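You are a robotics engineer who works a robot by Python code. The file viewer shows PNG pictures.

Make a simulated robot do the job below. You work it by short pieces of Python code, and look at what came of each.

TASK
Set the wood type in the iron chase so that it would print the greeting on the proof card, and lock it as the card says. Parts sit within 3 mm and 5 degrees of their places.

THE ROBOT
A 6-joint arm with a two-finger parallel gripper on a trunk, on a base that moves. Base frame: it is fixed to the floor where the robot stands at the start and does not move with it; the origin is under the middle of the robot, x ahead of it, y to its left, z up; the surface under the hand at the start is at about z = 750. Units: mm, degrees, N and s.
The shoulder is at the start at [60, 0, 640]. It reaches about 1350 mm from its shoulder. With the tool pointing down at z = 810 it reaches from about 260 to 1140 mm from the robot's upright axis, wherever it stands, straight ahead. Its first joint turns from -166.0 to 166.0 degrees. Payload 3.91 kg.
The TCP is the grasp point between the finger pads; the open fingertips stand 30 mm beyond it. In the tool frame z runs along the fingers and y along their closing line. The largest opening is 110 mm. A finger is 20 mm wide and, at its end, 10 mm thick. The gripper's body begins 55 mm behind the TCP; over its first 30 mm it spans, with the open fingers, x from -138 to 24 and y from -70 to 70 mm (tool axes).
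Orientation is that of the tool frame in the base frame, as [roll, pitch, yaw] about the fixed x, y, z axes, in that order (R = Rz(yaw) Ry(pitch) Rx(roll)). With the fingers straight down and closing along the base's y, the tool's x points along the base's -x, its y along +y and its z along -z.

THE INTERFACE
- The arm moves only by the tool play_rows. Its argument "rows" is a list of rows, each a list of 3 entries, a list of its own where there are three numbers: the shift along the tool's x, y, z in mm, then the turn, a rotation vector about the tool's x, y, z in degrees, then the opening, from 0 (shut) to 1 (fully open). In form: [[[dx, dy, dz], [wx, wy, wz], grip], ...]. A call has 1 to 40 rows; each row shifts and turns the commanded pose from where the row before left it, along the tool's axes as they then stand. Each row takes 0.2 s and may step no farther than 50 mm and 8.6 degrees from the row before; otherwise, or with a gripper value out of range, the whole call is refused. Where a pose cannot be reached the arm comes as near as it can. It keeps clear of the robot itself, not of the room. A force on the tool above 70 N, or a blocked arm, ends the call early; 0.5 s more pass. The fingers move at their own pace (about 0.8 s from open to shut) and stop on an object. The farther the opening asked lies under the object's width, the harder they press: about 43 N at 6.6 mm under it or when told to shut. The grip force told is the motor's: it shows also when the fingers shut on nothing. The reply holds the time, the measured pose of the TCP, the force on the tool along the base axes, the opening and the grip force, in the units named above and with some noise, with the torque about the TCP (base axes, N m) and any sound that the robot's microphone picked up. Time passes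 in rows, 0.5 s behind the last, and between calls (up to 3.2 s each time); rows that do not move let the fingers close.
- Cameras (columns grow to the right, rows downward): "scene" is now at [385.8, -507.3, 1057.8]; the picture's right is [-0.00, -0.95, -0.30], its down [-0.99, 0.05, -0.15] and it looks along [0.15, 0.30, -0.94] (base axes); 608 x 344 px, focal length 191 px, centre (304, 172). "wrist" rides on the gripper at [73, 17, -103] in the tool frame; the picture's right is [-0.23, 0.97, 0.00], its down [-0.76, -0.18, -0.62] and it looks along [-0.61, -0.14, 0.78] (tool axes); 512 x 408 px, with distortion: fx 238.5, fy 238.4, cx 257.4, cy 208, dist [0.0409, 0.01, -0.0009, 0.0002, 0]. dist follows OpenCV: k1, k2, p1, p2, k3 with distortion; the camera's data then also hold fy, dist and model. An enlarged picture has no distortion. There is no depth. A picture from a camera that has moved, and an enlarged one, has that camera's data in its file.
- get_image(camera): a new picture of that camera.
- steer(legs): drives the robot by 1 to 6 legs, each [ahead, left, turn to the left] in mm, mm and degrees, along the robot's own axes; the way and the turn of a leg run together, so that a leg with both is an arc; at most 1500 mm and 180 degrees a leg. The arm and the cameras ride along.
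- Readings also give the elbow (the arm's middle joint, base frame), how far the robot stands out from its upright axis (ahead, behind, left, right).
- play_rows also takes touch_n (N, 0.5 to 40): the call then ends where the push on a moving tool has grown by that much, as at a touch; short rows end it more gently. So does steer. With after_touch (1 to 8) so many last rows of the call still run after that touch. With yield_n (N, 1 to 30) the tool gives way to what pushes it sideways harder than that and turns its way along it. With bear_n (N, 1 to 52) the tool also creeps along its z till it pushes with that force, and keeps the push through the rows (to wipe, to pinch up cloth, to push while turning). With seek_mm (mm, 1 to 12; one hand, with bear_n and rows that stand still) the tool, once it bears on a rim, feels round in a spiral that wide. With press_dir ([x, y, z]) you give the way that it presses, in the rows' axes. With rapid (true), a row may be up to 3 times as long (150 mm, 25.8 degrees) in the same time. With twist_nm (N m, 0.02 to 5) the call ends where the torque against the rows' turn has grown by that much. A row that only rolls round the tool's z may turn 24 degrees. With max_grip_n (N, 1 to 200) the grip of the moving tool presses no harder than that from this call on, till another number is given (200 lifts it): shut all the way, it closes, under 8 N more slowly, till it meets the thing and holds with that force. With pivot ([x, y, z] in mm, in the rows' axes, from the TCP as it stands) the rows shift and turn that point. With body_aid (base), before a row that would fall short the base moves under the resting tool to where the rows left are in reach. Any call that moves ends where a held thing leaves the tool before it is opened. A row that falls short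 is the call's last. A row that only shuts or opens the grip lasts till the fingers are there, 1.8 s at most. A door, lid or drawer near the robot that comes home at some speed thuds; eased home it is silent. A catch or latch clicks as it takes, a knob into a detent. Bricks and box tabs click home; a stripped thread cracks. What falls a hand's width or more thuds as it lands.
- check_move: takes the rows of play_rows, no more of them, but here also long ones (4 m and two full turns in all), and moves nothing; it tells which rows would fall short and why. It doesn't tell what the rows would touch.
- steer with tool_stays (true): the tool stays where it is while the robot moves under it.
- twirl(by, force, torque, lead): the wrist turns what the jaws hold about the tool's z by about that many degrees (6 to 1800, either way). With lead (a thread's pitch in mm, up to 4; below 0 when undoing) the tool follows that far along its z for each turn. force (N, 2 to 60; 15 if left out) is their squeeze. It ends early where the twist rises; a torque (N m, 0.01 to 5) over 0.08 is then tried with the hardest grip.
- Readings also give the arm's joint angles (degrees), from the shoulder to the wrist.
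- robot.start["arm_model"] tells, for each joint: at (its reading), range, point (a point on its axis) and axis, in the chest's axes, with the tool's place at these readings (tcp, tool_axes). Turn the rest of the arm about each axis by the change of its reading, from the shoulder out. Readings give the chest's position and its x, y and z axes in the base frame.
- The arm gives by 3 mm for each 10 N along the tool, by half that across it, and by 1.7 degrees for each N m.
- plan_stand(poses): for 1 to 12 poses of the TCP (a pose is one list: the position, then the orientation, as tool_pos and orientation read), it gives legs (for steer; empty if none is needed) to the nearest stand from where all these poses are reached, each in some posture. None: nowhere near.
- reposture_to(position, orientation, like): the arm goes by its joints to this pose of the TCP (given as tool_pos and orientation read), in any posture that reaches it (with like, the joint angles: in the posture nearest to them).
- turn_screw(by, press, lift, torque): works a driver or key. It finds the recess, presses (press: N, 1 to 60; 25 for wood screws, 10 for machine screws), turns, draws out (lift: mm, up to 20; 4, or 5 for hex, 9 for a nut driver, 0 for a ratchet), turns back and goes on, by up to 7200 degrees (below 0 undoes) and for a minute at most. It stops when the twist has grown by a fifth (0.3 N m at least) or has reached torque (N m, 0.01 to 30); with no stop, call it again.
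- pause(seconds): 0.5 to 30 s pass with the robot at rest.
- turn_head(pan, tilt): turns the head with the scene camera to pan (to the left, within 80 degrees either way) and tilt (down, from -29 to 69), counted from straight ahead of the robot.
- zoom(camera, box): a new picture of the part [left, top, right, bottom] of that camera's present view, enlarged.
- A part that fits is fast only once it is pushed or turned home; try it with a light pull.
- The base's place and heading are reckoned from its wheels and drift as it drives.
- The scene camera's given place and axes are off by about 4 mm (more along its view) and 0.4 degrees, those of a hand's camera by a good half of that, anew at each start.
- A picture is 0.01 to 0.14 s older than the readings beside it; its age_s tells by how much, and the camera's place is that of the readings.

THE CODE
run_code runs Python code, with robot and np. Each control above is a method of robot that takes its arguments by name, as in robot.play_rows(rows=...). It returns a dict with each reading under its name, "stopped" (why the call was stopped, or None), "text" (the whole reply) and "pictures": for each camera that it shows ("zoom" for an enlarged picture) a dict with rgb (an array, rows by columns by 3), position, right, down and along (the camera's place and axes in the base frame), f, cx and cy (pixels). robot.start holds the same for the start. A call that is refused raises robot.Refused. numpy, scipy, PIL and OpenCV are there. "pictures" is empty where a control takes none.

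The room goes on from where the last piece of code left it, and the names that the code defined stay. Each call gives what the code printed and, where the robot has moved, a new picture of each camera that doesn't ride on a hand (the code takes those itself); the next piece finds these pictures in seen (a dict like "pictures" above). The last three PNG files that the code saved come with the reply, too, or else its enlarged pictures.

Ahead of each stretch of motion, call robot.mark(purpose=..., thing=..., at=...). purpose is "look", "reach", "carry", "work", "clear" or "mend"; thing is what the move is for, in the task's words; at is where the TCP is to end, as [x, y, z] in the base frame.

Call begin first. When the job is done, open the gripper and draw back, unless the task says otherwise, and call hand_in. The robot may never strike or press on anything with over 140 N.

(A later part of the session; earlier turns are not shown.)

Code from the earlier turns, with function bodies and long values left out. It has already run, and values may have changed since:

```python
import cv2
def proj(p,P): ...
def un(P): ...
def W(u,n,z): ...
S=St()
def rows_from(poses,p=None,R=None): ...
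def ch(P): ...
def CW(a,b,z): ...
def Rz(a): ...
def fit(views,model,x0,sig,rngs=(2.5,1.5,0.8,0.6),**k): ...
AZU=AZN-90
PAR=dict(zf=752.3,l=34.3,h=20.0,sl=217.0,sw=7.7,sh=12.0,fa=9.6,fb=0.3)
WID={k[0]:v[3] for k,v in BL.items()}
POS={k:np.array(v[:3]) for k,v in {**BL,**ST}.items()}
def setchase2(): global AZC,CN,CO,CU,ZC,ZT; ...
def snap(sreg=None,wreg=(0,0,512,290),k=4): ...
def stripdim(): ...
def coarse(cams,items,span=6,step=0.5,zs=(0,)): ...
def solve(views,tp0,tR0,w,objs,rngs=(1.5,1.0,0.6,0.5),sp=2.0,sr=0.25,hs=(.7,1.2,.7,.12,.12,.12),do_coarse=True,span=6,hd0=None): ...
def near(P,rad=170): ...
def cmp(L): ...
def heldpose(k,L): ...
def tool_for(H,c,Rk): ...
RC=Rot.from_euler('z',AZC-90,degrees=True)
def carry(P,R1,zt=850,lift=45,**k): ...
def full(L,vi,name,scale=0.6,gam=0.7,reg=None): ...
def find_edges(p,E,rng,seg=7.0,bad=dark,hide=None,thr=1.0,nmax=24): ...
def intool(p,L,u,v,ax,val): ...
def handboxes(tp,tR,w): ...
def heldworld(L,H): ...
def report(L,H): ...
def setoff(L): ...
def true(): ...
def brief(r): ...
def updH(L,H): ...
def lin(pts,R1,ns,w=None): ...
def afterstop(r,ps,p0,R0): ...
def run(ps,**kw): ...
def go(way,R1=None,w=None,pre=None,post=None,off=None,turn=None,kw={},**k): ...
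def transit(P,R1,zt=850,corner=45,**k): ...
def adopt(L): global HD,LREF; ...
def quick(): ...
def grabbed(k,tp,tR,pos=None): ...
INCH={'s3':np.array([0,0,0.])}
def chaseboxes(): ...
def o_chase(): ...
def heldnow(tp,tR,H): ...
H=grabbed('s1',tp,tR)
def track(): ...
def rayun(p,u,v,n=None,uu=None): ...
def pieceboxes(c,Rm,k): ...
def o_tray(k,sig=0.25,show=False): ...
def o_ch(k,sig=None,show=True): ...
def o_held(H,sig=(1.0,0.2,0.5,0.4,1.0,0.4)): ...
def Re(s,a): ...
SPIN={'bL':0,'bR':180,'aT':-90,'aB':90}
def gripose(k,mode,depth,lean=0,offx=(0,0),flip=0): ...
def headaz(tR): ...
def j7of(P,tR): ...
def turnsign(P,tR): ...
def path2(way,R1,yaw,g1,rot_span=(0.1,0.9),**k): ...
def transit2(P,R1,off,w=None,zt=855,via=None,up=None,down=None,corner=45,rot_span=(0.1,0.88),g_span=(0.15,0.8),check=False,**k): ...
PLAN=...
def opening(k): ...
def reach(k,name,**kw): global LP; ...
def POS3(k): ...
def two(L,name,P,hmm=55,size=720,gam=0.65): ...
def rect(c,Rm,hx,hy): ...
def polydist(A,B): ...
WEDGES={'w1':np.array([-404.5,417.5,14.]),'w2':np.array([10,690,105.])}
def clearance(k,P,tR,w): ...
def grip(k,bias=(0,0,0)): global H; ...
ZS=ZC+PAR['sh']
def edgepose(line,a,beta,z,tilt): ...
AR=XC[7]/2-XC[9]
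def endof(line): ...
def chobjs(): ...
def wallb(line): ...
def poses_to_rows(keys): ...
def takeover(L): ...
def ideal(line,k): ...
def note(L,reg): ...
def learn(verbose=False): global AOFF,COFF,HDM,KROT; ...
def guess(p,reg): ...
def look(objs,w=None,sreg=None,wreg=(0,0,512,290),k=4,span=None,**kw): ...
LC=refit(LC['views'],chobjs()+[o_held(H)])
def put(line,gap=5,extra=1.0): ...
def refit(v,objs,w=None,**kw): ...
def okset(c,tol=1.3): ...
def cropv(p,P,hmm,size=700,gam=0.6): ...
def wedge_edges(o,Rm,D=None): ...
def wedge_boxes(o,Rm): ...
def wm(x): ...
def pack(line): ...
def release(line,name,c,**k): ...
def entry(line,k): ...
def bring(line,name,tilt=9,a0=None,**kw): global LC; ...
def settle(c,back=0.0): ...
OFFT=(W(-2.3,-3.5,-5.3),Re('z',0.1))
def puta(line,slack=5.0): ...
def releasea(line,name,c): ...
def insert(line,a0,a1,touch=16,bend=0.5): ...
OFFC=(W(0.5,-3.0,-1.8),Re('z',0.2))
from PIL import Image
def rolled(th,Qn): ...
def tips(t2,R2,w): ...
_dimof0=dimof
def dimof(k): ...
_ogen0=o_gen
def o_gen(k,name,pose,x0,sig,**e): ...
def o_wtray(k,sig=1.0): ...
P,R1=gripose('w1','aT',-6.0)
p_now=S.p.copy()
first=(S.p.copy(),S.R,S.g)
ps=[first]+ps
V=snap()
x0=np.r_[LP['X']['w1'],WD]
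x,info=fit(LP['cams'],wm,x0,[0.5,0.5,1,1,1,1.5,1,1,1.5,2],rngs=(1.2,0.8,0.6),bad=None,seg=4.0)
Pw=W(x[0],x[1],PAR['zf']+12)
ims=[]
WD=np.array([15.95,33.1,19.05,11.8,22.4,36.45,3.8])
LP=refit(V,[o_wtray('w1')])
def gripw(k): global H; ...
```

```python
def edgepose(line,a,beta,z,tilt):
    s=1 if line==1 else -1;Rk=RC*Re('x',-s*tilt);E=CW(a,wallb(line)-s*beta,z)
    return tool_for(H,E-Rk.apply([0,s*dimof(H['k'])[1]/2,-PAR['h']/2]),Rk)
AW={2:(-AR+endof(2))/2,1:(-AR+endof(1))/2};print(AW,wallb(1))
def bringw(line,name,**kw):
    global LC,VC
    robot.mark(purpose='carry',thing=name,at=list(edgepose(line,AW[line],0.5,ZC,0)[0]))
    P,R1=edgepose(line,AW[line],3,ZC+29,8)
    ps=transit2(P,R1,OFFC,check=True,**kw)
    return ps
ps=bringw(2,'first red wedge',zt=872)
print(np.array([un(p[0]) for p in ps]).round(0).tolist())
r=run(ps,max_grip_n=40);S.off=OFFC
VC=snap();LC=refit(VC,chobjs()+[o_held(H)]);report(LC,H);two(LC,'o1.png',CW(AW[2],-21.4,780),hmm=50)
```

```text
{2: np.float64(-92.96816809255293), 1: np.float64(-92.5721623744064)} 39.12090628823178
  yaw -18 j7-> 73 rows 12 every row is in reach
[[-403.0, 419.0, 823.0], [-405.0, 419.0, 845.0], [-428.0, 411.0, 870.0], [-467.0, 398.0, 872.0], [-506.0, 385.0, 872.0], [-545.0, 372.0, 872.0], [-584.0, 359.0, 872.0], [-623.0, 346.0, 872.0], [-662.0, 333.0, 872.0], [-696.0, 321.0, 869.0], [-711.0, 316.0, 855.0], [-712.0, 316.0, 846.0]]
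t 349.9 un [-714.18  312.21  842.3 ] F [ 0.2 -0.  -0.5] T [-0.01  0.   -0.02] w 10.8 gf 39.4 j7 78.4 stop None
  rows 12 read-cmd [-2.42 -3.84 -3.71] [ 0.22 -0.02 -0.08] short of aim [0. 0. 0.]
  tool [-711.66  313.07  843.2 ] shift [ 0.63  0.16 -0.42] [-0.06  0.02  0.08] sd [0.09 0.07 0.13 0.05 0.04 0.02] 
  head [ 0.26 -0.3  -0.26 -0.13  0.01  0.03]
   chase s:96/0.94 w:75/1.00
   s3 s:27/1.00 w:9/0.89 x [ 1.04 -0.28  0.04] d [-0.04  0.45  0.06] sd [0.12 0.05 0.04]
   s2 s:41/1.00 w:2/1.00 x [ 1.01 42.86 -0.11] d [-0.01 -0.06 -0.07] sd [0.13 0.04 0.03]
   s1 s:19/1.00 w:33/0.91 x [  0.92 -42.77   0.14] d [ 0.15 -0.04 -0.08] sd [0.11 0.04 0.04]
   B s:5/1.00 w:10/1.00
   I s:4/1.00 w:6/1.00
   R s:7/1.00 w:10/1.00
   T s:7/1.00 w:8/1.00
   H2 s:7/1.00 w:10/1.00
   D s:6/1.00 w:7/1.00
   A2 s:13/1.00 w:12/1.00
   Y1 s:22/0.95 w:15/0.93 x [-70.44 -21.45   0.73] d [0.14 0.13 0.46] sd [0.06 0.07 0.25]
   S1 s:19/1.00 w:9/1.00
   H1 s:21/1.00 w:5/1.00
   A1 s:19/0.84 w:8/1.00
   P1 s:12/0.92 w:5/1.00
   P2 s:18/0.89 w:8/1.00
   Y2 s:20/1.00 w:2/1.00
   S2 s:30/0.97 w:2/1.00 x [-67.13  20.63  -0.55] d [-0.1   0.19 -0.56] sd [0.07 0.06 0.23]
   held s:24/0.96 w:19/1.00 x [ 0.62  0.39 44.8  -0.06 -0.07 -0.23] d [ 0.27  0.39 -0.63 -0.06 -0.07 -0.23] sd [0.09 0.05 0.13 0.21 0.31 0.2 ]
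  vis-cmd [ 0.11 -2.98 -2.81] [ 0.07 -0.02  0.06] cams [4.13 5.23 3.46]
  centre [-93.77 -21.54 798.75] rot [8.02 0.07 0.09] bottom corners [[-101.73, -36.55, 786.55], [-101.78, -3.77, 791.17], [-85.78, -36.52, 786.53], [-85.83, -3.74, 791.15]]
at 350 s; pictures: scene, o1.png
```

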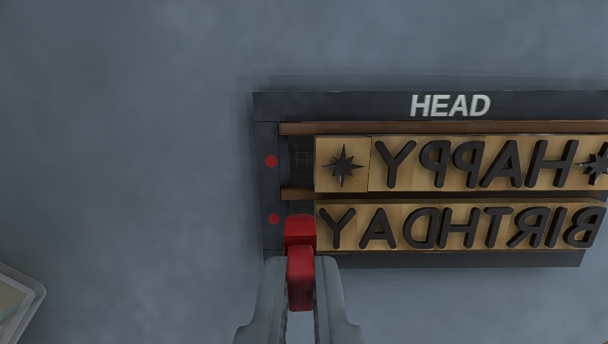

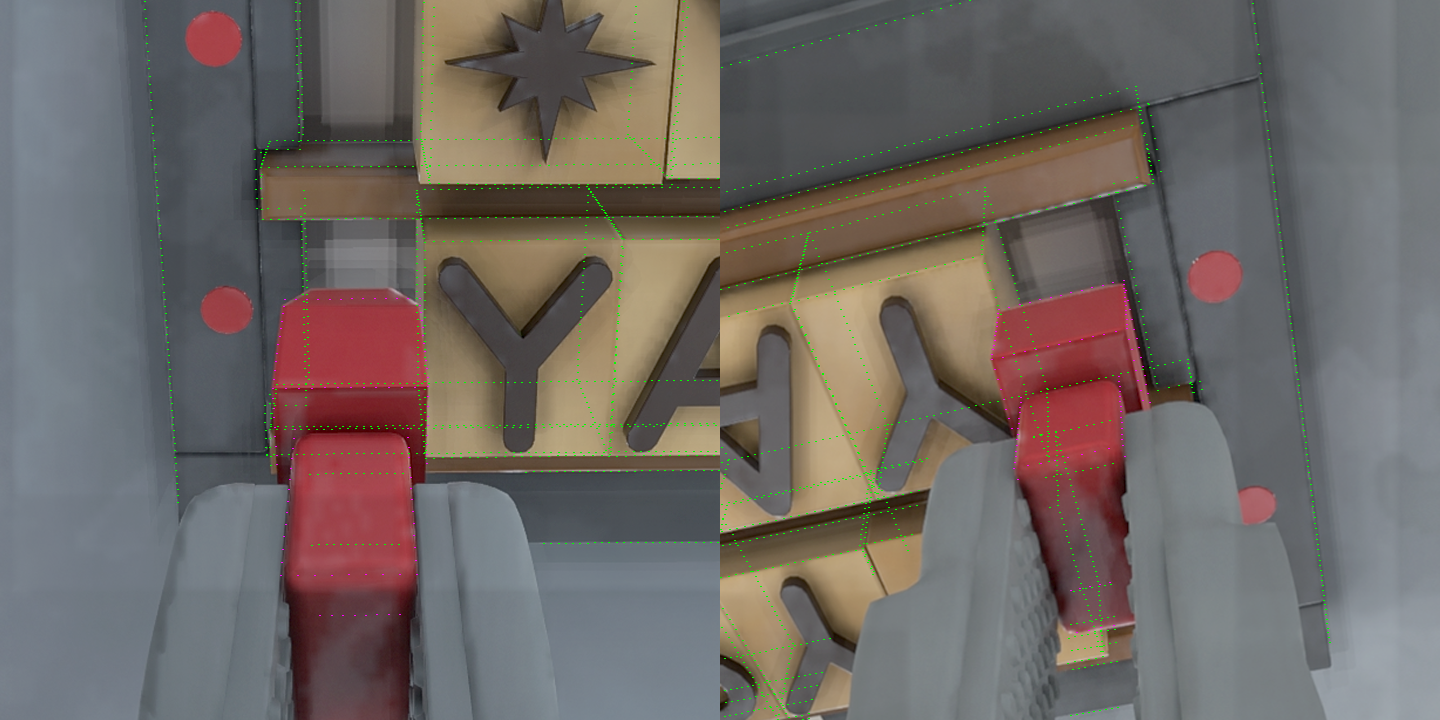

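```python
takeover(LC);a=(-AR+endof(2))/2;print(a)
def enterw(line,a):
    K=[(a,3.3,ZS+4,8,2),(a,3.0,ZS-2.8,8,2),(a,-0.8,ZS-3.4,8,2),(a,-0.8,ZS-4.6,3,2),(a,0.4,ZC+5.0,0,2)]
    r=run(poses_to_rows([(*edgepose(line,*k[:4]),k[4]) for k in K]),touch_n=14)
    tp,tR=quick();c,Rk=heldnow(tp,tR,H);return tp,tR,c
tp,tR,c=enterw(2,a)
```

```text
-92.89681538950761
t 352.4 un [-712.05  318.77  818.7 ] F [ 0.7  0.7 -0.4] T [0.02 0.01 0.  ] w 10.8 gf 39.6 j7 72.5 stop None
  rows 10 read-cmd [-1.69 -2.78 -1.88] [-0.05  0.09  0.1 ] short of aim [0. 0. 0.]
  quick [-709.72  319.6   818.85] vs expected [0.53 1.02 1.08] [-0.18  0.06  0.14]
  held centre [-92.38 -20.99 774.05] rot [ 0.14 -0.12  0.14] bottom above floor [6.02 6.1  6.05 6.13]
at 352 s; pictures: scene
```

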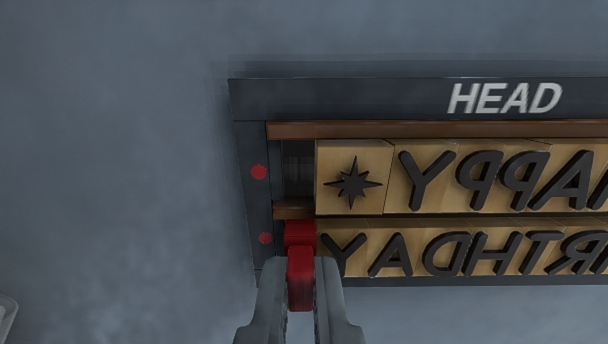

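```python
S.off=(tp-S.p,tR*S.R.inv())
robot.mark(purpose='work',thing='first red wedge',at=list(tp-[0,0,6.1]))
p0=S.p.copy()
ps=[(p0+np.array([0,0,-d])-0.3*CU*min(1,d/4)-0.3*CN*min(1,d/4),S.R,S.g) for d in (2,4,5.5,7,8.5,10,11.5)]
r=run(ps,touch_n=22);print(r['text'])
tp,tR=quick();c,Rk=heldnow(tp,tR,H)
```

```text
t 353.9 un [-713.99  318.11  811.7 ] F [-2.8  1.1  7.8] T [-0.08 -0.09  0.05] w 10.8 gf 39.4 j7 72.4 stop None
   ! heard: snap
  rows 7 read-cmd [-3.3  -3.18  2.62] [0.04 0.12 0.2 ] short of aim [0. 0. 0.]
clock: 353.9
tool_pos: [779.7, 55.1, 811.7]
orientation: [-179.8, -0.1, 111.9]
ft_force: [3.0, 0.4, 7.8]
ft_torque: [0.03, 0.12, 0.05]
grip_width: 10.8
gripper_force: 39.4
joint angles: [-4.3, 15.1, 0.0, 98.8, 0.1, 66.0, 72.4]
elbow: [261.8, 13.7, 1199.4]
joints allow a turn about the tool's z of: [100.0, -240.0]
robot x, y, heading: [-0.4, 0.5, 0.1]
stands out: [854.0, 305.0, 305.0, 305.0]
chest position: [62.0, 0.3, 639.4]
chest axes: [[1.0, 0.0, -0.0039], [0.0, 1.0, -0.0002], [0.0039, 0.0002, 1.0]]
head pan, tilt: [0.0, 21.9]
heard: snap
  quick [-710.83  319.47  812.68] vs expected [-0.78  0.14  5.33] [0.09 0.06 0.04]
  held centre [-93.45 -21.32 767.88] rot [ 0.04 -0.14  0.17] bottom above floor [-0.12 -0.1  -0.08 -0.06]
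at 354 s; pictures: scene
```

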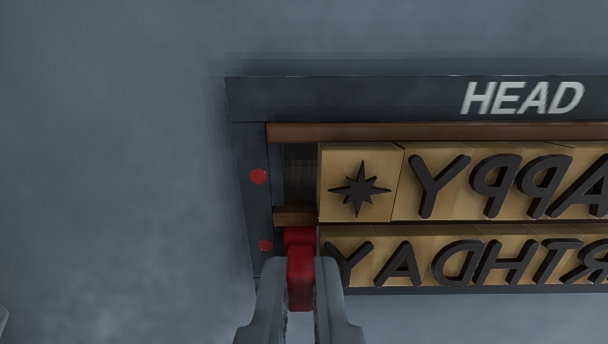

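```python
tpA=tp.copy()
p1=S.p.copy()
ps=[(p1+[0,0,d],S.R,S.g) for d in (3,5.5,7.2,7.2,7.2)]
r=run(ps);tp,tR=quick();c,Rk=heldnow(tp,tR,H)
```

```text
t 355.0 un [-713.99  318.11  811.7 ] F [-5.3  1.9 -6.8] T [-0.    0.06 -0.01] w 10.5 gf 40.0 j7 72.4 stop None
   ! mean force: [5.17, 1.09, -6.14]
  rows 5 read-cmd [-3.3  -3.18 -4.58] [0.08 0.03 0.2 ] short of aim [0. 0. 0.]
  quick [-710.86  319.47  812.69] vs expected [-0.8   0.14 -1.86] [0.11 0.02 0.04]
  held centre [-93.51 -21.33 767.89] rot [ 0.03 -0.1   0.18] bottom above floor [-0.11 -0.09 -0.08 -0.06]
at 355 s; pictures: scene
```

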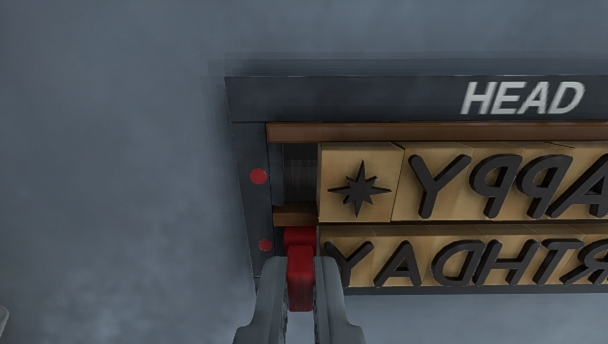

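```python
WIN={'w1':np.array([*ch(c)[:2],0.])}
PLAN['w2']=dict(mode='aT',depth=-8.0,lean=14)
P,R1=gripose('w2',**PLAN['w2']);print(un(P),j7of(P,R1),'head',un(R1.apply([-1,0,0])),'up',un(R1.apply([0,0,-1])))
def handpts():
    pts=[]
    for x in np.linspace(-138,30,8):
        for y in(-90,0,90):
            for z in(-55,-85,-120): pts.append([x,y if abs(x)<40 else y*0.6,z])
    for x in(50,75,100):
        for y in(-15,17,50):
            for z in(-80,-103,-135): pts.append([x,y,z])
    for z in np.arange(-120,-380,-25):
        for t in np.arange(0,360,30): pts.append([55*np.cos(np.radians(t)),55*np.sin(np.radians(t)),z])
    return np.array(pts,float)
HP=handpts()
def carddist(p,R):
    q=np.array([un(x) for x in p+R.apply(HP)]);A=np.array([500,755.]);B=np.array([657,1014.]);d=B-A
    t=np.clip((q[:,1:]-A)@d/(d@d),0,1);dn=np.linalg.norm(q[:,1:]-A-t[:,None]*d,axis=1);du=np.maximum(73-q[:,0],0);D=np.hypot(dn,du);i=D.argmin();return round(D[i]),HP[i].round().tolist()
up=R1.apply([0,0,-1]);Ph=P+24*up
print(carddist(P,R1),carddist(Ph,R1))
hd=R1.apply([-1,0,0]);hd[2]=0;hd/=np.linalg.norm(hd)
g0=S.g;S.g=26/110
ps=transit2(Ph,R1,OFFT,w=32,zt=862,check=True,down=30*hd,rot_span=(0.1,0.8));S.g=g0
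for p in ps: print(un(p[0]).round(0),carddist(p[0],p[1]),round(p[2]*110))
```

```text
[  9.89 683.92 811.19] -107.38438334439823 head [-0.95 -0.2  -0.24] up [-0.24 -0.05  0.97]
(17, [100.0, 50.0, -135.0]) (4, [100.0, 50.0, -135.0])
  yaw 108 j7-> -107 rows 29 every row is in reach
[-711.  321.  823.] (722, [-138.0, -54.0, -55.0]) 26
[-708.  322.  840.] (721, [-138.0, -54.0, -55.0]) 26
[-691.  332.  859.] (704, [-138.0, -54.0, -55.0]) 26
[-663.  346.  862.] (675, [-138.0, -54.0, -55.0]) 26
[-634.  361.  862.] (645, [-18.0, -90.0, -55.0]) 26
[-606.  376.  862.] (614, [-18.0, -90.0, -55.0]) 26
[-578.  391.  862.] (584, [-18.0, -90.0, -55.0]) 26
[-549.  406.  862.] (554, [-18.0, -90.0, -55.0]) 27
[-521.  420.  862.] (522, [30.0, -90.0, -55.0]) 27
[-493.  435.  862.] (490, [30.0, -90.0, -55.0]) 27
[-464.  450.  862.] (460, [30.0, -90.0, -55.0]) 28
[-436.  465.  862.] (432, [30.0, -90.0, -55.0]) 28
[-407.  479.  862.] (406, [30.0, -90.0, -55.0]) 29
[-379.  494.  862.] (383, [30.0, -90.0, -55.0]) 29
[-351.  509.  862.] (362, [100.0, -15.0, -80.0]) 30
[-322.  524.  862.] (327, [100.0, -15.0, -80.0]) 30
[-294.  539.  862.] (293, [100.0, -15.0, -80.0]) 30
[-266.  553.  862.] (262, [100.0, -15.0, -80.0]) 31
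[-237.  568.  862.] (232, [100.0, -15.0, -80.0]) 31
[-209.  583.  862.] (204, [100.0, -15.0, -80.0]) 31
[-181.  598.  862.] (176, [100.0, 17.0, -80.0]) 32
[-152.  612.  862.] (146, [100.0, 50.0, -80.0]) 32
[-124.  627.  862.] (114, [100.0, 50.0, -80.0]) 32
[-96. 642. 862.] (84, [100.0, 50.0, -80.0]) 32
[-67. 657. 862.] (54, [100.0, 50.0, -80.0]) 32
[-39. 671. 860.] (28, [100.0, 50.0, -80.0]) 32
[-14. 681. 853.] (12, [100.0, 50.0, -103.0]) 32
[  1. 685. 844.] (1, [100.0, 50.0, -135.0]) 32
[  7. 686. 840.] (4, [100.0, 50.0, -135.0]) 32
at 355 s; pictures: scene
```

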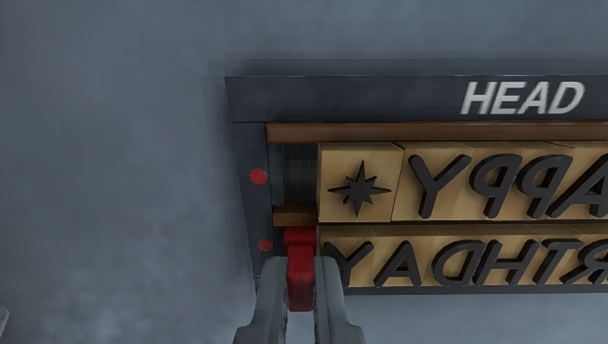

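```python
for lean in (20,23,26):
    P,R1=gripose('w2','aT',-7.3,lean=lean);up=R1.apply([0,0,-1]);Ph=P+16*up+3*hd
    low=min((P+R1.apply(HP))[:,2])
    print(lean,un(P),carddist(P,R1),carddist(Ph,R1),carddist(Ph+[0,0,20]+15*hd,R1),'lowest body point',round(low))
print(robot.start['text'][:1500] if 'text' in robot.start else robot.start.keys())
import glob;print(sorted(glob.glob('*.png')))
```

```text
20 [  6.96 683.3  809.57] (15, [100.0, 50.0, -135.0]) (17, [100.0, 50.0, -135.0]) (22, [100.0, 50.0, -103.0]) lowest body point 814
23 [  5.53 683.   809.  ] (21, [100.0, 50.0, -135.0]) (23, [100.0, 50.0, -103.0]) (27, [100.0, 50.0, -80.0]) lowest body point 806
26 [  4.13 682.7  808.35] (28, [100.0, 50.0, -103.0]) (29, [100.0, 50.0, -103.0]) (33, [100.0, 50.0, -80.0]) lowest body point 797
clock: 0.0
tool_pos: [260.4, -533.2, 1009.9]
orientation: [-180.0, 0.0, 179.9]
ft_force: [0.3, -0.3, 0.3]
ft_torque: [-0.01, 0.0, -0.03]
grip_width: 110.0
gripper_force: 0.1
joint angles: [69.4, -2.7, 0.0, 99.3, 0.0, 83.3, -69.4]
elbow: [68.2, -17.9, 1236.3]
robot x, y, heading: [-0.5, 0.5, 0.1]
stands out: [401.0, 305.0, 305.0, 603.0]
chest position: [61.0, -1.4, 638.7]
chest axes: [[1.0, 0.0, -0.0016], [0.0, 1.0, 0.0017], [0.0016, -0.0017, 1.0]]
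head pan, tilt: [17.4, -9.0]
['card.png', 'm5.png', 'mo.png', 'mw5.png', 'o1.png', 'o2.png', 'o3.png', 's0.png', 's1.png', 's3.png', 's4.png', 'scene.png', 'w0.png', 'w1.png', 'w2.png', 'w4.png', 'wrist.png', 'z1.png', 'z2.png', 'z3.png', 'z5.png', 'z6.png']
at 355 s; pictures: none, as the robot has not moved
```

View /s1.png

```text
The path /s1.png does not exist. Please provide a valid path.
```

```python
import os
ims=[Image.open(n).convert('RGB') for n in ['s1.png','s3.png','s4.png','mo.png']]
print([i.size for i in ims],os.getcwd())
M=Image.new('RGB',(1600,1000))
for i,im in enumerate(ims):
    im.thumbnail((800,500));M.paste(im,(800*(i%2),500*(i//2)))
M.save('o3.png')
```

```text
[(1216, 688), (1216, 688), (1216, 688), (1440, 720)] /workdir/runs/start0
at 355 s; pictures: o3.png
```

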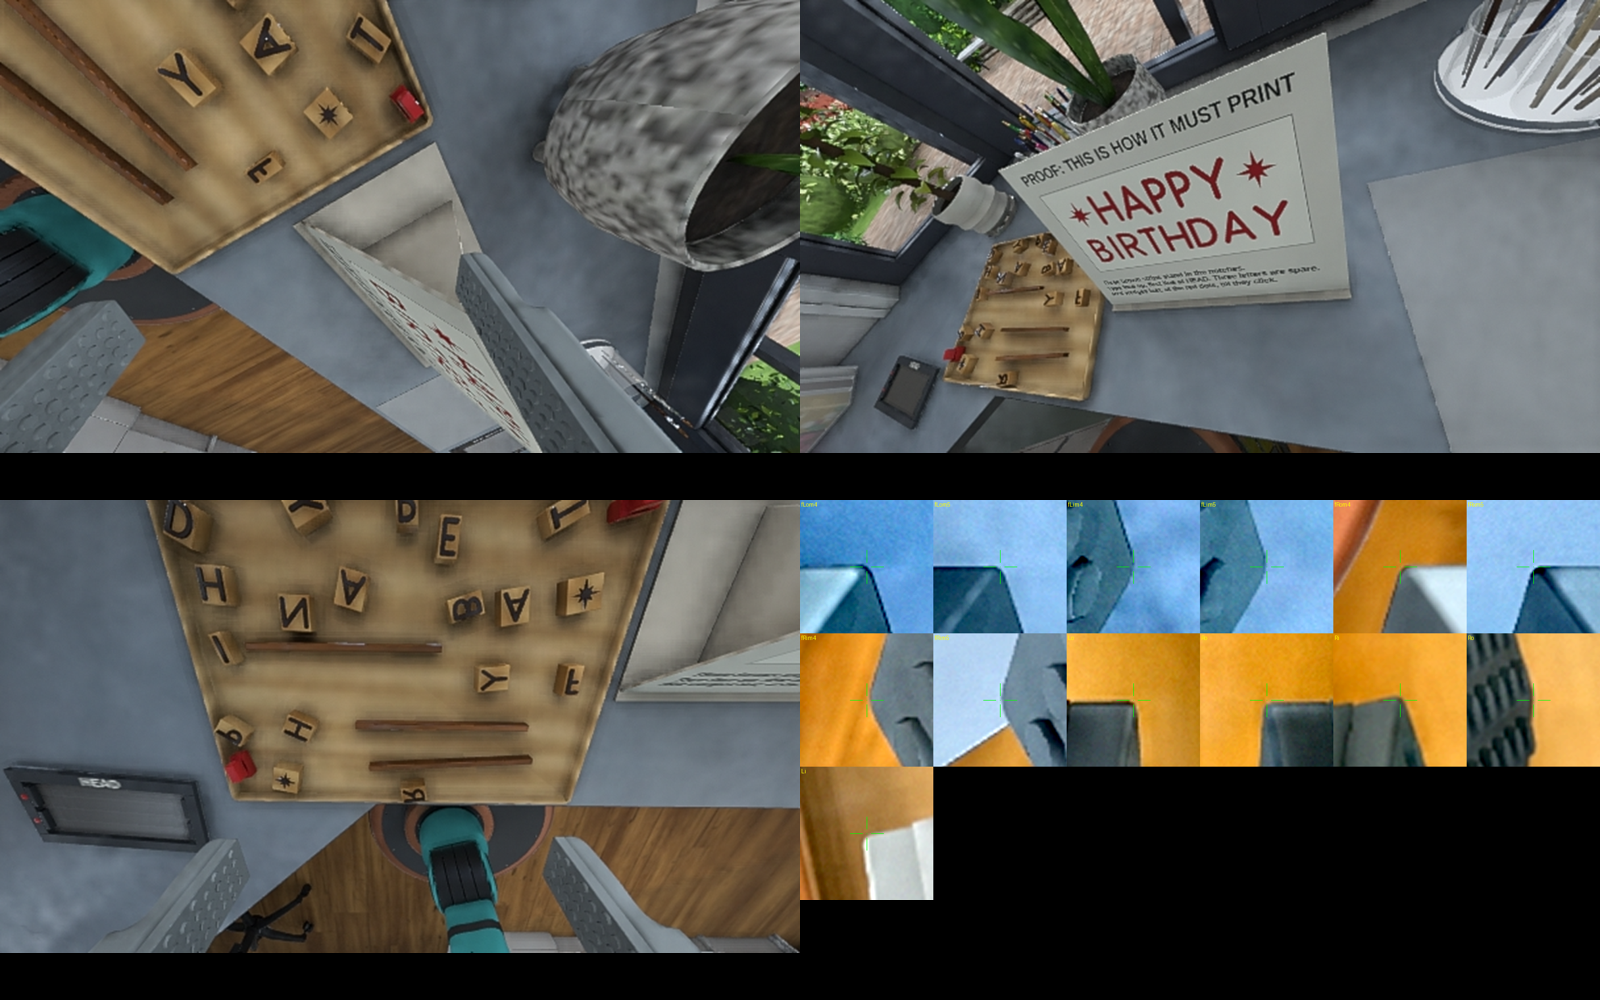

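```python
PLAN['w2']=dict(mode='aT',depth=-7.5,lean=22)
P,R1=gripose('w2',**PLAN['w2']);up=R1.apply([0,0,-1]);Ph=P+17*up+3*hd
robot.mark(purpose='clear',thing='first red wedge',at=list(true()[0]+[0,0,45]))
r=run([(S.p,S.R,24/110)],max_grip_n=20)
tp,tR=track()
ps=transit2(Ph,R1,OFFT,w=32,zt=858,check=True,down=45*hd,rot_span=(0.1,0.8))
for p in ps[:4]+ps[-7:]: print(un(p[0]).round(0),carddist(p[0],p[1]),round(p[2]*110),'lowest body',round(min((p[0]+p[1].apply(HP))[:,2])))
assert min(carddist(p[0],p[1])[0] for p in ps)>15 and len(ps)<=40
robot.mark(purpose='reach',thing='second red wedge',at=list(P))
r=run(ps);S.off=OFFT
V=snap()
LP=refit(V,[o_wtray('w2',sig=1.5)]+[o_tray(j,sig=0.3) for j in near(S.p,260)]);two(LP,'o1.png',POS3('w2')+[0,0,6],hmm=40)
```

```text
t 356.4 un [-713.8   318.24  811.4 ] F [ 0.1 -0.3 -0.2] T [ 0.    0.   -0.03] w 23.7 gf 0.1 j7 72.4 stop None
   ! mean force: [0.54, 0.19, 0.18]
  rows 1 read-cmd [-3.11 -3.05 -4.88] [0.13 0.16 0.2 ] short of aim [0. 0. 0.]
  quick [-710.6   319.68  812.31] vs expected [-0.55  0.34 -2.24] [0.1  0.08 0.03]
  yaw 108 j7-> -106 rows 29 every row is in reach
[-711.  321.  823.] (722, [-138.0, -54.0, -55.0]) 24 lowest body 878
[-708.  323.  840.] (721, [-138.0, -54.0, -55.0]) 24 lowest body 895
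[-688.  333.  856.] (702, [-138.0, -54.0, -55.0]) 24 lowest body 911
[-661.  348.  858.] (672, [-138.0, -54.0, -55.0]) 24 lowest body 913
[-130.  630.  858.] (135, [100.0, 50.0, -80.0]) 32 lowest body 857
[-103.  645.  858.] (106, [100.0, 50.0, -80.0]) 32 lowest body 857
[-75. 659. 858.] (76, [100.0, 50.0, -80.0]) 32 lowest body 857
[-46. 672. 853.] (48, [100.0, 50.0, -80.0]) 32 lowest body 852
[-21. 680. 843.] (30, [100.0, 50.0, -80.0]) 32 lowest body 842
[ -7. 683. 834.] (22, [100.0, 50.0, -103.0]) 32 lowest body 833
[ -1. 685. 830.] (20, [100.0, 50.0, -103.0]) 32 lowest body 830
t 363.3 un [ -1.41 682.58 826.3 ] F [ 0.6 -0.2 -0.4] T [-0.01  0.03  0.01] w 31.5 gf 0.0 j7 -88.5 stop None
  rows 29 read-cmd [-0.55 -2.08 -4.16] [ 0.2  -0.09  0.2 ] short of aim [0. 0. 0.]
  tool [ -3.65 681.56 824.88] shift [-0.36  0.04 -0.74] [ 0.06  0.04 -0.04] sd [0.36 0.36 0.29 0.08 0.1  0.11] 
  head [-0.54  1.14 -0.07 -0.04  0.01  0.02]
   w2 s:41/0.98 w:37/0.84 x [ 16.66 685.42 102.86] d [-0.34  0.    0.95] sd [0.38 0.34 0.2 ]
   F s:9/1.00 w:20/0.95
  vis-cmd [-2.78 -3.1  -5.58] [ 0.33 -0.07 -0.01] cams [-6.94 -2.76 -2.34]
at 363 s; pictures: scene, o1.png
```

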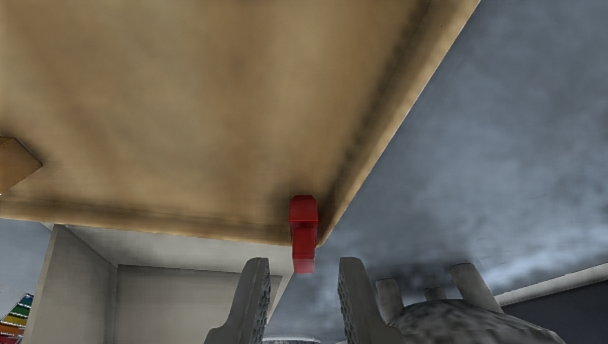

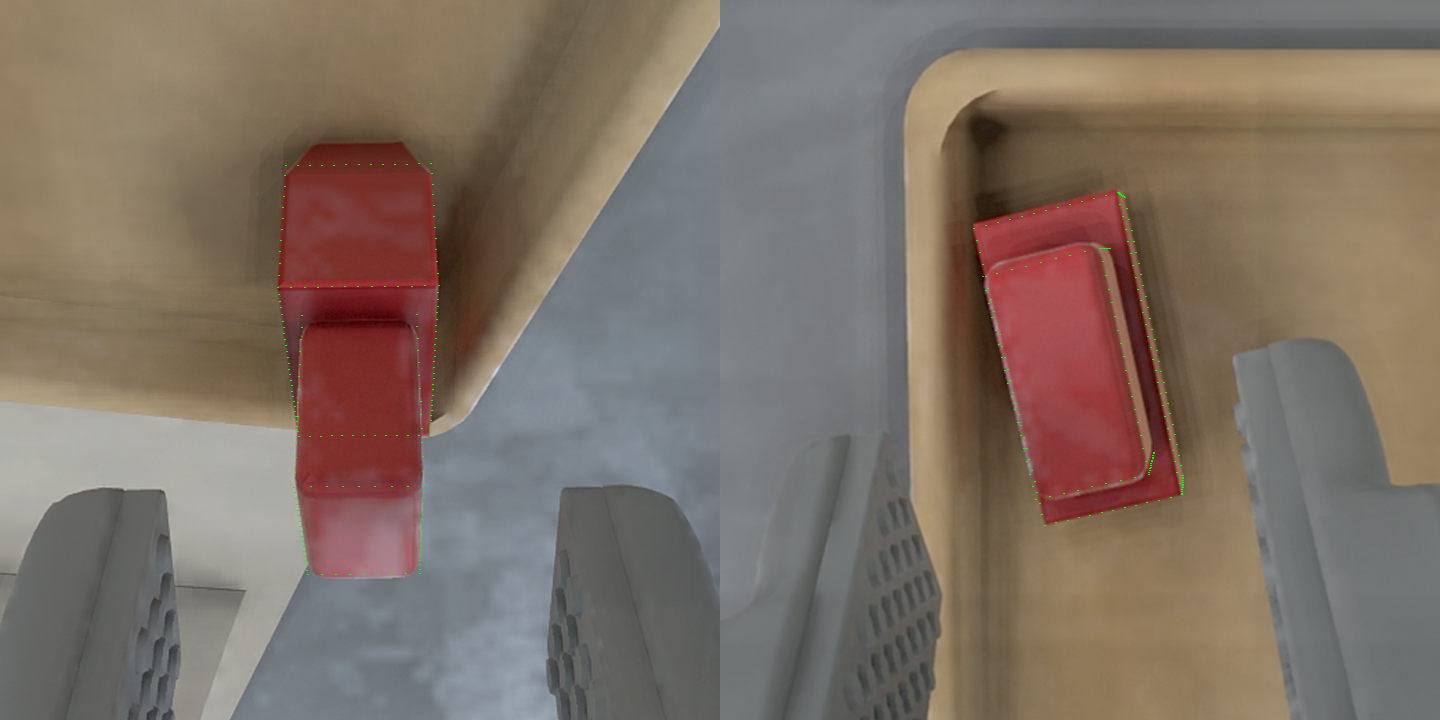

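```python
PLAN['w2']=dict(mode='aT',depth=-7.5,lean=22,offx=(0,-1.5))
def gripw(k):
    global H
    adopt(LP);POS[k]=LP['X'][k].copy()
    pl={a:b for a,b in PLAN[k].items() if a!='gap'};P,R1=gripose(k,**pl);up=R1.apply([0,0,-1]);print(carddist(P,R1))
    ps=lin([P+4*up,P],R1,[2,2],w=21);ps[0]=(ps[0][0],ps[0][1],S.g)
    r=run(ps);tp,tR=track()
    d=tp-P;print('  err tool axes',tR.inv().apply(d),'dz',d[2])
    if abs(d[2])>1.2 or abs(tR.inv().apply(d)[1])>1.2: q=S.p-d*0.9;r=run([(q,S.R,S.g),(q,S.R,0)])
    else: r=run([(S.p,S.R,0)])
    tp,tR=track()
    x=POS[k];Rk=Re('z',AZU+x[2]+pl.get('flip',0));c=W(x[0],x[1],PAR['zf']+PAR['h']/2);hp=tR.inv().apply(c-tp)
    hR=(Re('z',SPIN[pl['mode']])*Re('x',180)*Re('y',pl.get('lean',0))).inv();print('  in hand',hp,(tR.inv()*Rk*hR.inv()).as_rotvec(degrees=True),'tip height',(tp+tR.apply([0,0,30]))[2]-PAR['zf'])
    H=dict(k=k,p=np.array([hp[0],0,hp[2]]),R=hR)
gripw('w2')
```

```text
(17, [100.0, 50.0, -135.0])
t 364.5 un [  7.75 684.04 810.7 ] F [ 0.2  0.8 -0.4] T [ 0.02 -0.02  0.02] w 20.6 gf 0.1 j7 -88.9 stop None
  rows 4 read-cmd [-2.19 -2.31 -4.27] [-0.01 -0.1   0.09] short of aim [0. 0. 0.]
  quick [  5.88 682.04 809.22] vs expected [-1.28 -1.22 -0.18] [-0.3  -0.01 -0.02]
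  err tool axes [-1.47  0.9  -0.41] dz -0.1803674716874184
t 365.4 un [  7.65 683.64 811.  ] F [0.8 0.  0.3] T [ 0.01 -0.   -0.01] w 11.3 gf 17.7 j7 -88.9 stop None
   ! mean force: [-0.01, -0.07, 0.08]
  rows 1 read-cmd [-2.29 -2.71 -3.97] [0.06 0.1  0.12] short of aim [0. 0. 0.]
  quick [  5.75 681.75 809.64] vs expected [-0.13 -0.29  0.42] [0.15 0.15 0.  ]
  in hand [-6.62 -1.13 46.51] [-0.02 -0.21 -0.03] tip height 27.791040601851364
at 365 s; pictures: scene
```

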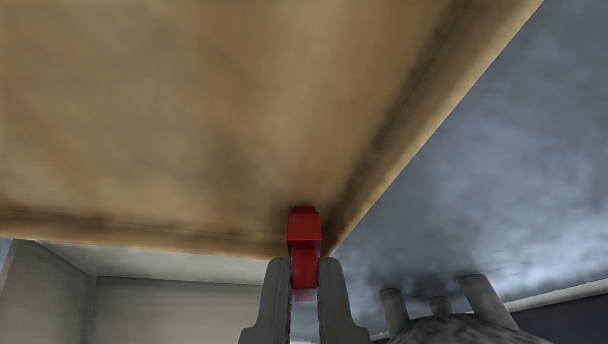

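```python
WALLI=INCH['s3'][1]+4.0;print('inner wall',WALLI)
def edgein(a,beta,z,tilt):
    Rk=RC*Re('x',tilt);E=CW(a,WALLI+beta,z)
    return tool_for(H,E-Rk.apply([0,-dimof(H['k'])[1]/2,-PAR['h']/2]),Rk)
def o_wch(k,sig=0.5):
    return o_gen(k,k,lambda x,tp,tR:(CW(x[0],x[1],ZC+PAR['h']/2+x[3]),(RC*Re('z',x[2])).as_matrix()),np.r_[WIN[k][:3],0],[sig,sig,sig*2,sig*2],show=True)
a=(-AR+endof(1))/2
Pf,Rf=edgein(a,0.6,ZC,0);print('lowest body point when seated',min((Pf+Rf.apply(HP))[:,2])-ZC, 'j7',j7of(Pf,Rf))
P,R1=edgein(a,3,ZC+29,8)
ps=transit2(P,R1,OFFC,check=True,zt=868,up=28*hd,rot_span=(0.2,0.9))
for p in ps[:7]+ps[-4:]: print(un(p[0]).round(0),carddist(p[0],p[1]),'lowest body',round(min((p[0]+p[1].apply(HP))[:,2])))
assert min(carddist(p[0],p[1])[0] for p in ps)>11 and len(ps)<=40
robot.mark(purpose='carry',thing='second red wedge',at=list(Pf))
r=run(ps,max_grip_n=40);S.off=OFFC
VC=snap();LC=refit(VC,chobjs()+[o_wch('w1'),o_held(H)]);report(LC,H);two(LC,'o1.png',CW(a,21.4,780),hmm=50)
```

```text
inner wall 3.722794647715072
lowest body point when seated 54.906774567993466 j7 68.25696221453228
  yaw -109 j7-> 69 rows 29 every row is in reach
[  7. 686. 821.] (16, [100.0, 50.0, -135.0]) lowest body 819
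[ -1. 684. 836.] (18, [100.0, 50.0, -103.0]) lowest body 834
[-19. 678. 856.] (24, [100.0, 50.0, -80.0]) lowest body 854
[-46. 668. 867.] (47, [100.0, 50.0, -80.0]) lowest body 865
[-74. 655. 868.] (77, [100.0, 50.0, -80.0]) lowest body 866
[-102.  642.  868.] (107, [100.0, 50.0, -80.0]) lowest body 866
[-131.  629.  868.] (138, [100.0, 50.0, -80.0]) lowest body 867
[-669.  386.  868.] (669, [-18.0, -90.0, -55.0]) lowest body 888
[-694.  375.  865.] (695, [-18.0, -90.0, -55.0]) lowest body 885
[-705.  370.  854.] (707, [-18.0, -90.0, -55.0]) lowest body 874
[-706.  369.  848.] (706, [-18.0, -90.0, -55.0]) lowest body 868
t 372.3 un [-707.    368.21  844.9 ] F [ 0.4  0.  -0.4] T [ 0.01 -0.05 -0.01] w 10.9 gf 39.4 j7 61.2 stop None
  rows 29 read-cmd [-1.25 -1.16 -2.81] [0.06 0.13 0.33] short of aim [0. 0. 0.]
  tool [-704.74  368.65  846.53] shift [ 0.61  0.21 -0.17] [-0.08 -0.09  0.01] sd [0.09 0.1  0.13 0.06 0.05 0.02] 
  head [ 0.12 -0.42 -0.1  -0.03 -0.01  0.04]
   chase s:53/0.83 w:60/0.97
   s3 s:2/1.00 w:30/0.97 x [ 1.06 -0.42 -0.07] d [ 0.02 -0.14 -0.11] sd [0.1  0.05 0.04]
   s2 s:29/0.90 w:10/1.00 x [ 1.02 42.95 -0.12] d [ 0.01  0.09 -0.01] sd [0.11 0.05 0.04]
   s1 w:29/1.00 x [  1.08 -42.97   0.01] d [ 0.15 -0.2  -0.14] sd [0.09 0.05 0.04]
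   B s:4/1.00 w:9/1.00
   I s:1/1.00 w:5/1.00
   R s:4/0.75 w:9/1.00
   T s:1/1.00 w:10/1.00
   H2 s:7/1.00 w:12/1.00
   D s:5/1.00 w:10/1.00
   A2 s:8/1.00 w:18/1.00
   Y1 s:3/1.00 w:25/1.00 x [-70.26 -21.83   0.12] d [ 0.18 -0.38 -0.61] sd [0.08 0.07 0.27]
   S1 s:2/1.00 w:15/1.00
   H1 s:6/1.00 w:10/1.00
   A1 s:5/1.00 w:12/1.00
   P1 s:5/1.00 w:9/1.00
   P2 s:8/1.00 w:10/1.00
   Y2 s:6/0.83 w:15/0.93
   S2 s:15/1.00 w:15/0.93 x [-67.78  20.82  -0.5 ] d [-0.65  0.19  0.06] sd [0.08 0.08 0.24]
   w1 w:25/0.92 x [-93.5  -21.24  -0.07   2.3 ] d [ 0.01  0.09 -0.07  2.3 ] sd [0.09 0.08 0.35 0.53]
   held s:18/1.00 w:16/0.88 x [-6.21  0.19 45.71  0.11  0.13 -0.41] d [ 0.41  0.19 -0.8   0.11  0.13 -0.41] sd [0.08 0.08 0.12 0.32 0.23 0.24]
  vis-cmd [ 1.01 -0.72 -1.18] [-0.05  0.01  0.34] cams [4.38 5.76 1.84]
  centre [-92.51  23.87 800.68] rot [ 7.91 -0.    0.56] bottom corners [[-100.33, 8.78, 788.48], [-100.65, 41.56, 793.04], [-84.38, 8.93, 788.5], [-84.7, 41.72, 793.05]]
at 372 s; pictures: scene, o1.png
```

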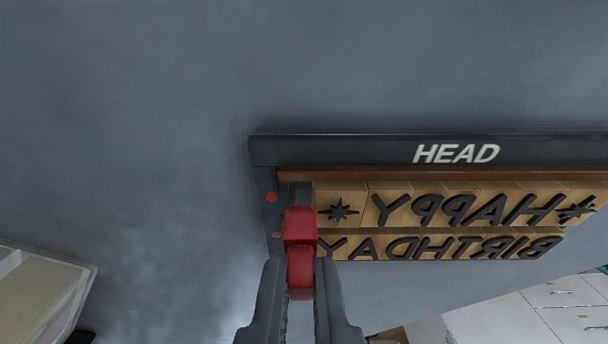

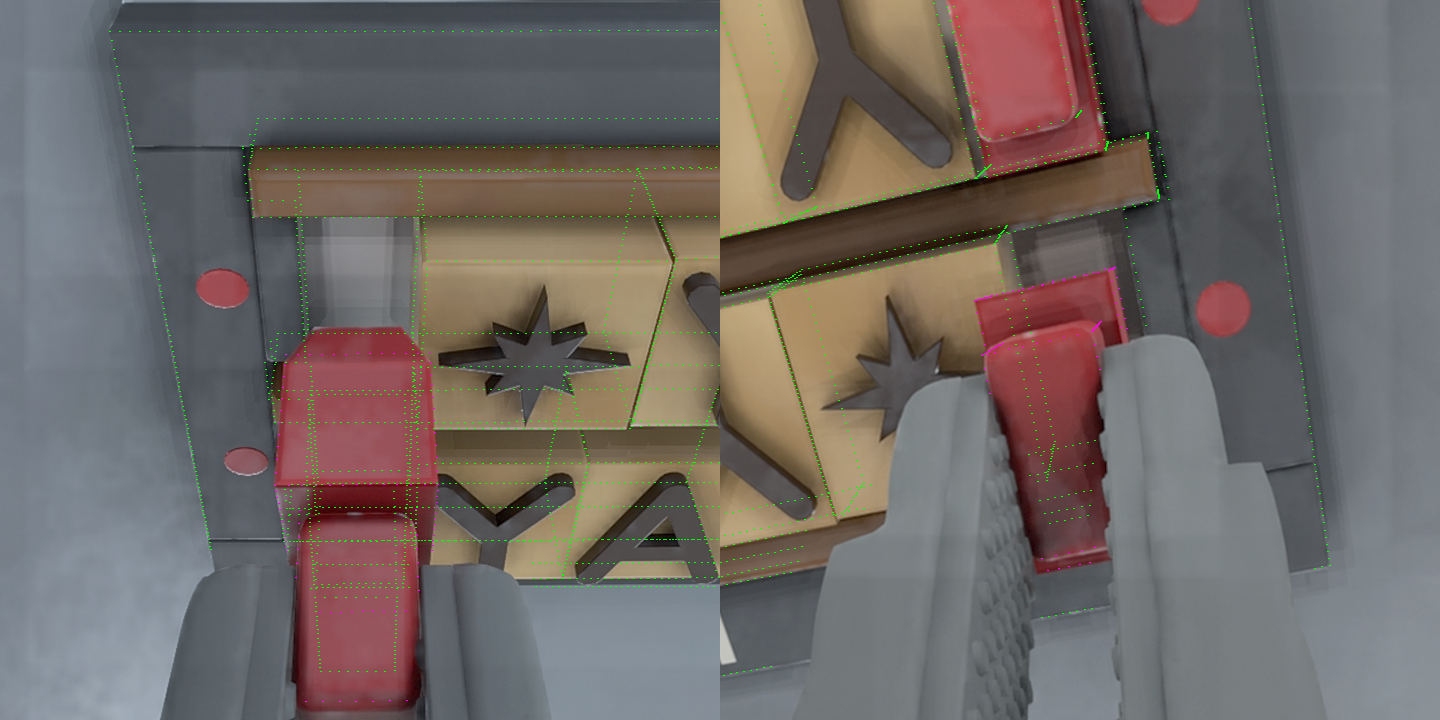

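```python
takeover(LC);WALLI=INCH['s3'][1]+4.0;a=(-AR+endof(1))/2;print(a,WALLI)
K=[(a,3.3,ZS+4,8,2),(a,3.0,ZS-2.8,8,2),(a,-0.6,ZS-3.4,8,2),(a,-0.6,ZS-4.6,3,2),(a,0.7,ZC+5.0,0,2)]
r=run(poses_to_rows([(*edgein(*k[:4]),k[4]) for k in K]),touch_n=14)
tp,tR=quick();c,Rk=heldnow(tp,tR,H)
```

```text
-92.94703054352306 3.5800506310099
t 375.0 un [-707.22  369.91  817.1 ] F [-0.5  0.8  0. ] T [-0.   -0.01  0.02] w 10.8 gf 39.5 j7 57.6 stop None
  rows 10 read-cmd [-1.46 -2.7  -1.79] [ 0.06 -0.19 -0.11] short of aim [0. 0. 0.]
  quick [-705.4   371.22  818.18] vs expected [-0.64 -0.67  0.47] [ 0.02 -0.33 -0.43]
  held centre [-93.84  20.17 773.43] rot [ 0.1   0.31 -0.43] bottom above floor [5.46 5.52 5.38 5.44]
at 375 s; pictures: scene
```

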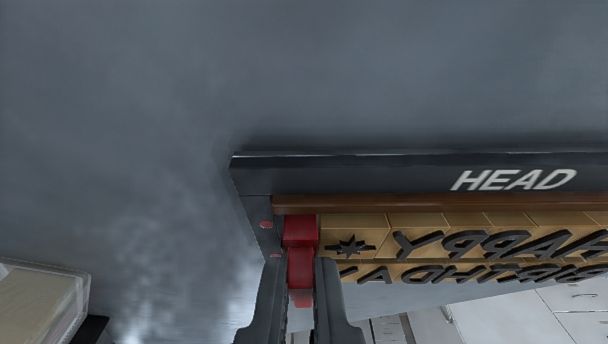

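```python
S.off=(tp-S.p,tR*S.R.inv())
robot.mark(purpose='work',thing='second red wedge',at=list(tp-[0,0,5.45]))
p0=S.p.copy()
ps=[(p0+np.array([0,0,-d])+(1.2*CU+1.0*CN)*min(1,d/3),S.R,S.g) for d in (1.7,3.4,5,6.5,8,9.5,11)]
r=run(ps,touch_n=22)
tp,tR=quick();c,Rk=heldnow(tp,tR,H)
```

```text
t 376.7 un [-707.93  371.99  811.9 ] F [-7.2  1.9 14.7] T [-0.26  0.04 -0.01] w 10.8 gf 39.4 j7 57.0 stop None
   ! heard: snap
  rows 7 read-cmd [-3.47 -1.49  4.01] [ 0.5  -0.22 -0.19] short of aim [0. 0. 0.]
  quick [-704.69  372.6   812.95] vs expected [-0.59  0.52  5.77] [ 0.46 -0.05 -0.02]
  held centre [-93.46  21.31 768.29] rot [-0.31  0.53 -0.45] bottom above floor [0.47 0.29 0.33 0.15]
at 377 s; pictures: scene
```

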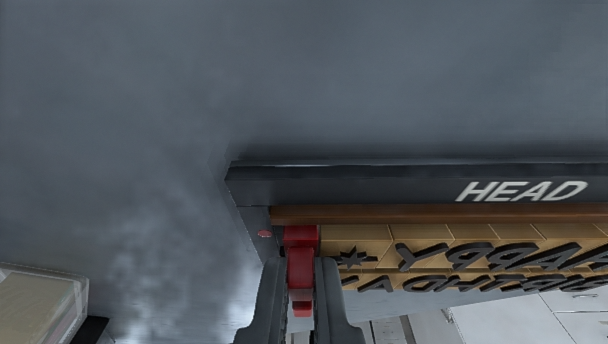

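```python
p1=S.p.copy()
ps=[(p1+[0,0,d]-1.8*CU*d/8.0,S.R,S.g) for d in (3,6,8.0,8.0,8.0)]
r=run(ps);tp,tR=quick();c,Rk=heldnow(tp,tR,H)
```

```text
t 377.8 un [-708.15  372.    811.9 ] F [ 2.9  1.6 -4.2] T [-0.19  0.05  0.01] w 10.8 gf 39.4 j7 57.2 stop None
   ! mean force: [-1.77, -2.63, -4.0]
  rows 5 read-cmd [-1.9  -1.67 -3.99] [ 0.47 -0.13 -0.25] short of aim [0. 0. 0.]
  quick [-704.91  372.61  812.92] vs expected [ 0.98  0.33 -2.26] [ 0.37  0.1  -0.02]
  held centre [-93.55  21.31 768.24] rot [-0.28  0.36 -0.46] bottom above floor [0.4  0.24 0.3  0.14]
at 378 s; pictures: scene
```

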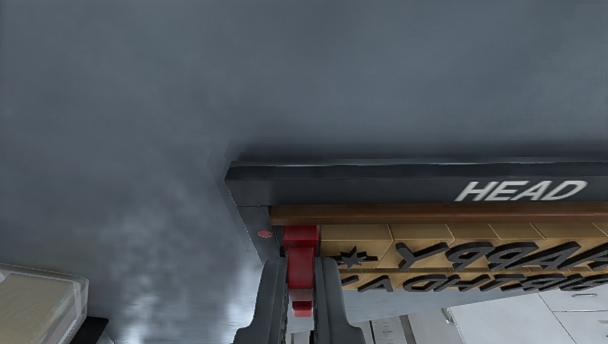

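```python
WIN['w2']=np.array([*ch(c)[:2],0.])
Pe=CW(-15,-5,938);Rend=RC*Re('z',SPIN['aT'])*Re('x',180)
robot.mark(purpose='clear',thing='second red wedge',at=list(Pe))
r=run([(S.p,S.R,24/110)],max_grip_n=200)
a0=S.p.copy()
ps=path2([a0+[0,0,45],Pe-OFFC[0]],OFFC[1].inv()*Rend,0.0,1.0,rot_span=(0.2,0.95),g_span=(0.25,0.9),corner=30)
for p in ps: print(ch(p[0]).round(0),round(p[2]*110),(RC.inv()*p[1]).apply([0,0,-1]).round(2))
print(robot.check_move(rows=rows_from(ps))['text'])
r=run(ps);S.off=OFFC
VF=snap(wreg=(0,0,512,290));LF=refit(VF,[o_chase()]+[o_ch(j,show=True) for j in INCH]+[o_wch('w1'),o_wch('w2')]);two(LF,'o1.png',CW(0,0,775),hmm=140,size=900)
```

```text
t 379.2 un [-707.09  371.43  811.4 ] F [ 0.5 -0.3 -0.5] T [ 0.   -0.04  0.  ] w 23.8 gf 0.1 j7 57.2 stop None
   ! mean force: [0.38, -0.86, 0.21]
  rows 1 read-cmd [-0.84 -2.24 -4.49] [ 0.56 -0.1  -0.25] short of aim [0. 0. 0.]
[-94.  34. 824.] 24 [0.   0.37 0.93]
[-93.  33. 844.] 24 [0.   0.37 0.93]
[-81.  28. 873.] 38 [0.   0.3  0.95]
[-57.  17. 899.] 74 [0.   0.16 0.99]
[-35.   7. 921.] 103 [0.   0.05 1.  ]
[-21.   0. 934.] 110 [0. 0. 1.]
[-16.  -2. 940.] 110 [0. 0. 1.]
every row is in reach
t 381.1 un [-634.83  327.36  936.2 ] F [ 0.3 -1.2  0. ] T [-0.02  0.05  0.03] w 110.1 gf 0.1 j7 68.7 stop None
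  rows 7 read-cmd [-2.94 -2.43 -3.6 ] [ 0.26 -0.11  0.31] short of aim [0. 0. 0.]
  tool [-632.7   328.07  936.86] shift [ 0.02  0.28 -0.55] [-0.05 -0.05  0.  ] sd [0.18 0.15 0.08 0.05 0.05 0.02] 
  head [ 0.04 -0.73 -0.1  -0.12  0.    0.03]
   chase s:82/0.89 w:86/0.87
   s3 s:23/1.00 w:11/0.91 x [ 0.91 -0.24  0.02] d [-0.15  0.18  0.09] sd [0.13 0.05 0.04]
   s2 s:45/1.00 w:26/1.00 x [ 0.93 42.96 -0.12] d [-0.09  0.01 -0.01] sd [0.12 0.04 0.03]
   s1 s:25/0.96 w:25/1.00 x [  0.94 -43.08   0.01] d [-0.13 -0.11  0.  ] sd [0.14 0.04 0.03]
   B s:11/1.00 w:8/1.00 x [ 90.66 -21.54  -0.03] d [ 0.09 -0.13 -0.08] sd [0.35 0.06 0.46]
   I s:7/1.00 w:5/1.00 x [ 73.15 -21.56   0.3 ] d [ 0.44 -0.11 -0.29] sd [0.32 0.08 0.65]
   R s:18/1.00 w:13/1.00 x [ 54.87 -21.6    0.1 ] d [ 0.11 -0.13  0.11] sd [0.09 0.06 0.32]
   T s:20/1.00 w:13/1.00 x [ 32.51 -21.59  -0.11] d [ 0.06 -0.07 -0.09] sd [0.08 0.07 0.31]
   H2 s:25/1.00 w:17/1.00 x [  8.99 -21.63   0.03] d [-0.24 -0.04 -0.03] sd [0.08 0.06 0.27]
   D s:21/1.00 w:18/1.00 x [-16.23 -21.69  -0.14] d [-0.14 -0.04 -0.28] sd [0.08 0.07 0.24]
   A2 s:25/1.00 w:18/1.00 x [-42.77 -21.8   -0.17] d [-0.23 -0.04 -0.22] sd [0.08 0.06 0.23]
   Y1 s:25/0.96 w:22/1.00 x [-70.63 -21.84   0.12] d [-0.37 -0.01 -0.  ] sd [0.07 0.06 0.23]
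   S1 s:10/1.00 w:18/1.00 x [85.71 21.13 -0.02] d [-0.07 -0.01  0.16] sd [0.16 0.06 0.2 ]
   H1 s:17/1.00 w:17/1.00 x [56.58 21.18  0.04] d [-0.15  0.02  0.21] sd [0.1  0.06 0.25]
   A1 s:15/1.00 w:15/1.00 x [28.98 21.25  0.02] d [-0.39 -0.01 -0.21] sd [0.1  0.06 0.27]
   P1 s:14/0.93 w:15/1.00 x [ 3.82 20.88 -0.38] d [-1.37 -0.06  1.14] sd [0.09 0.07 0.36]
   P2 s:8/1.00 w:12/1.00 x [-12.3   21.3   -0.48] d [-0.33 -0.05 -0.16] sd [0.12 0.07 0.47]
   Y2 s:30/1.00 w:24/0.96 x [-38.24  21.34   0.32] d [-0.15 -0.06  0.01] sd [0.08 0.06 0.22]
   S2 s:27/0.93 w:23/1.00 x [-68.17  20.8   -0.32] d [-0.39 -0.02  0.18] sd [0.07 0.06 0.21]
   w1 s:18/0.94 w:30/1.00 x [-93.48 -21.44   0.57   0.24] d [ 0.03 -0.11  0.57  0.24] sd [0.09 0.07 0.27 0.19]
   w2 s:28/1.00 w:23/0.91 x [-93.62  21.58  -0.2   -0.29] d [-0.07  0.27 -0.2  -0.29] sd [0.09 0.07 0.27 0.23]
  vis-cmd [-0.81 -1.72 -2.94] [ 0.12 -0.18  0.26] cams [4.12 5.73 2.56]
at 381 s; pictures: scene, o1.png
```

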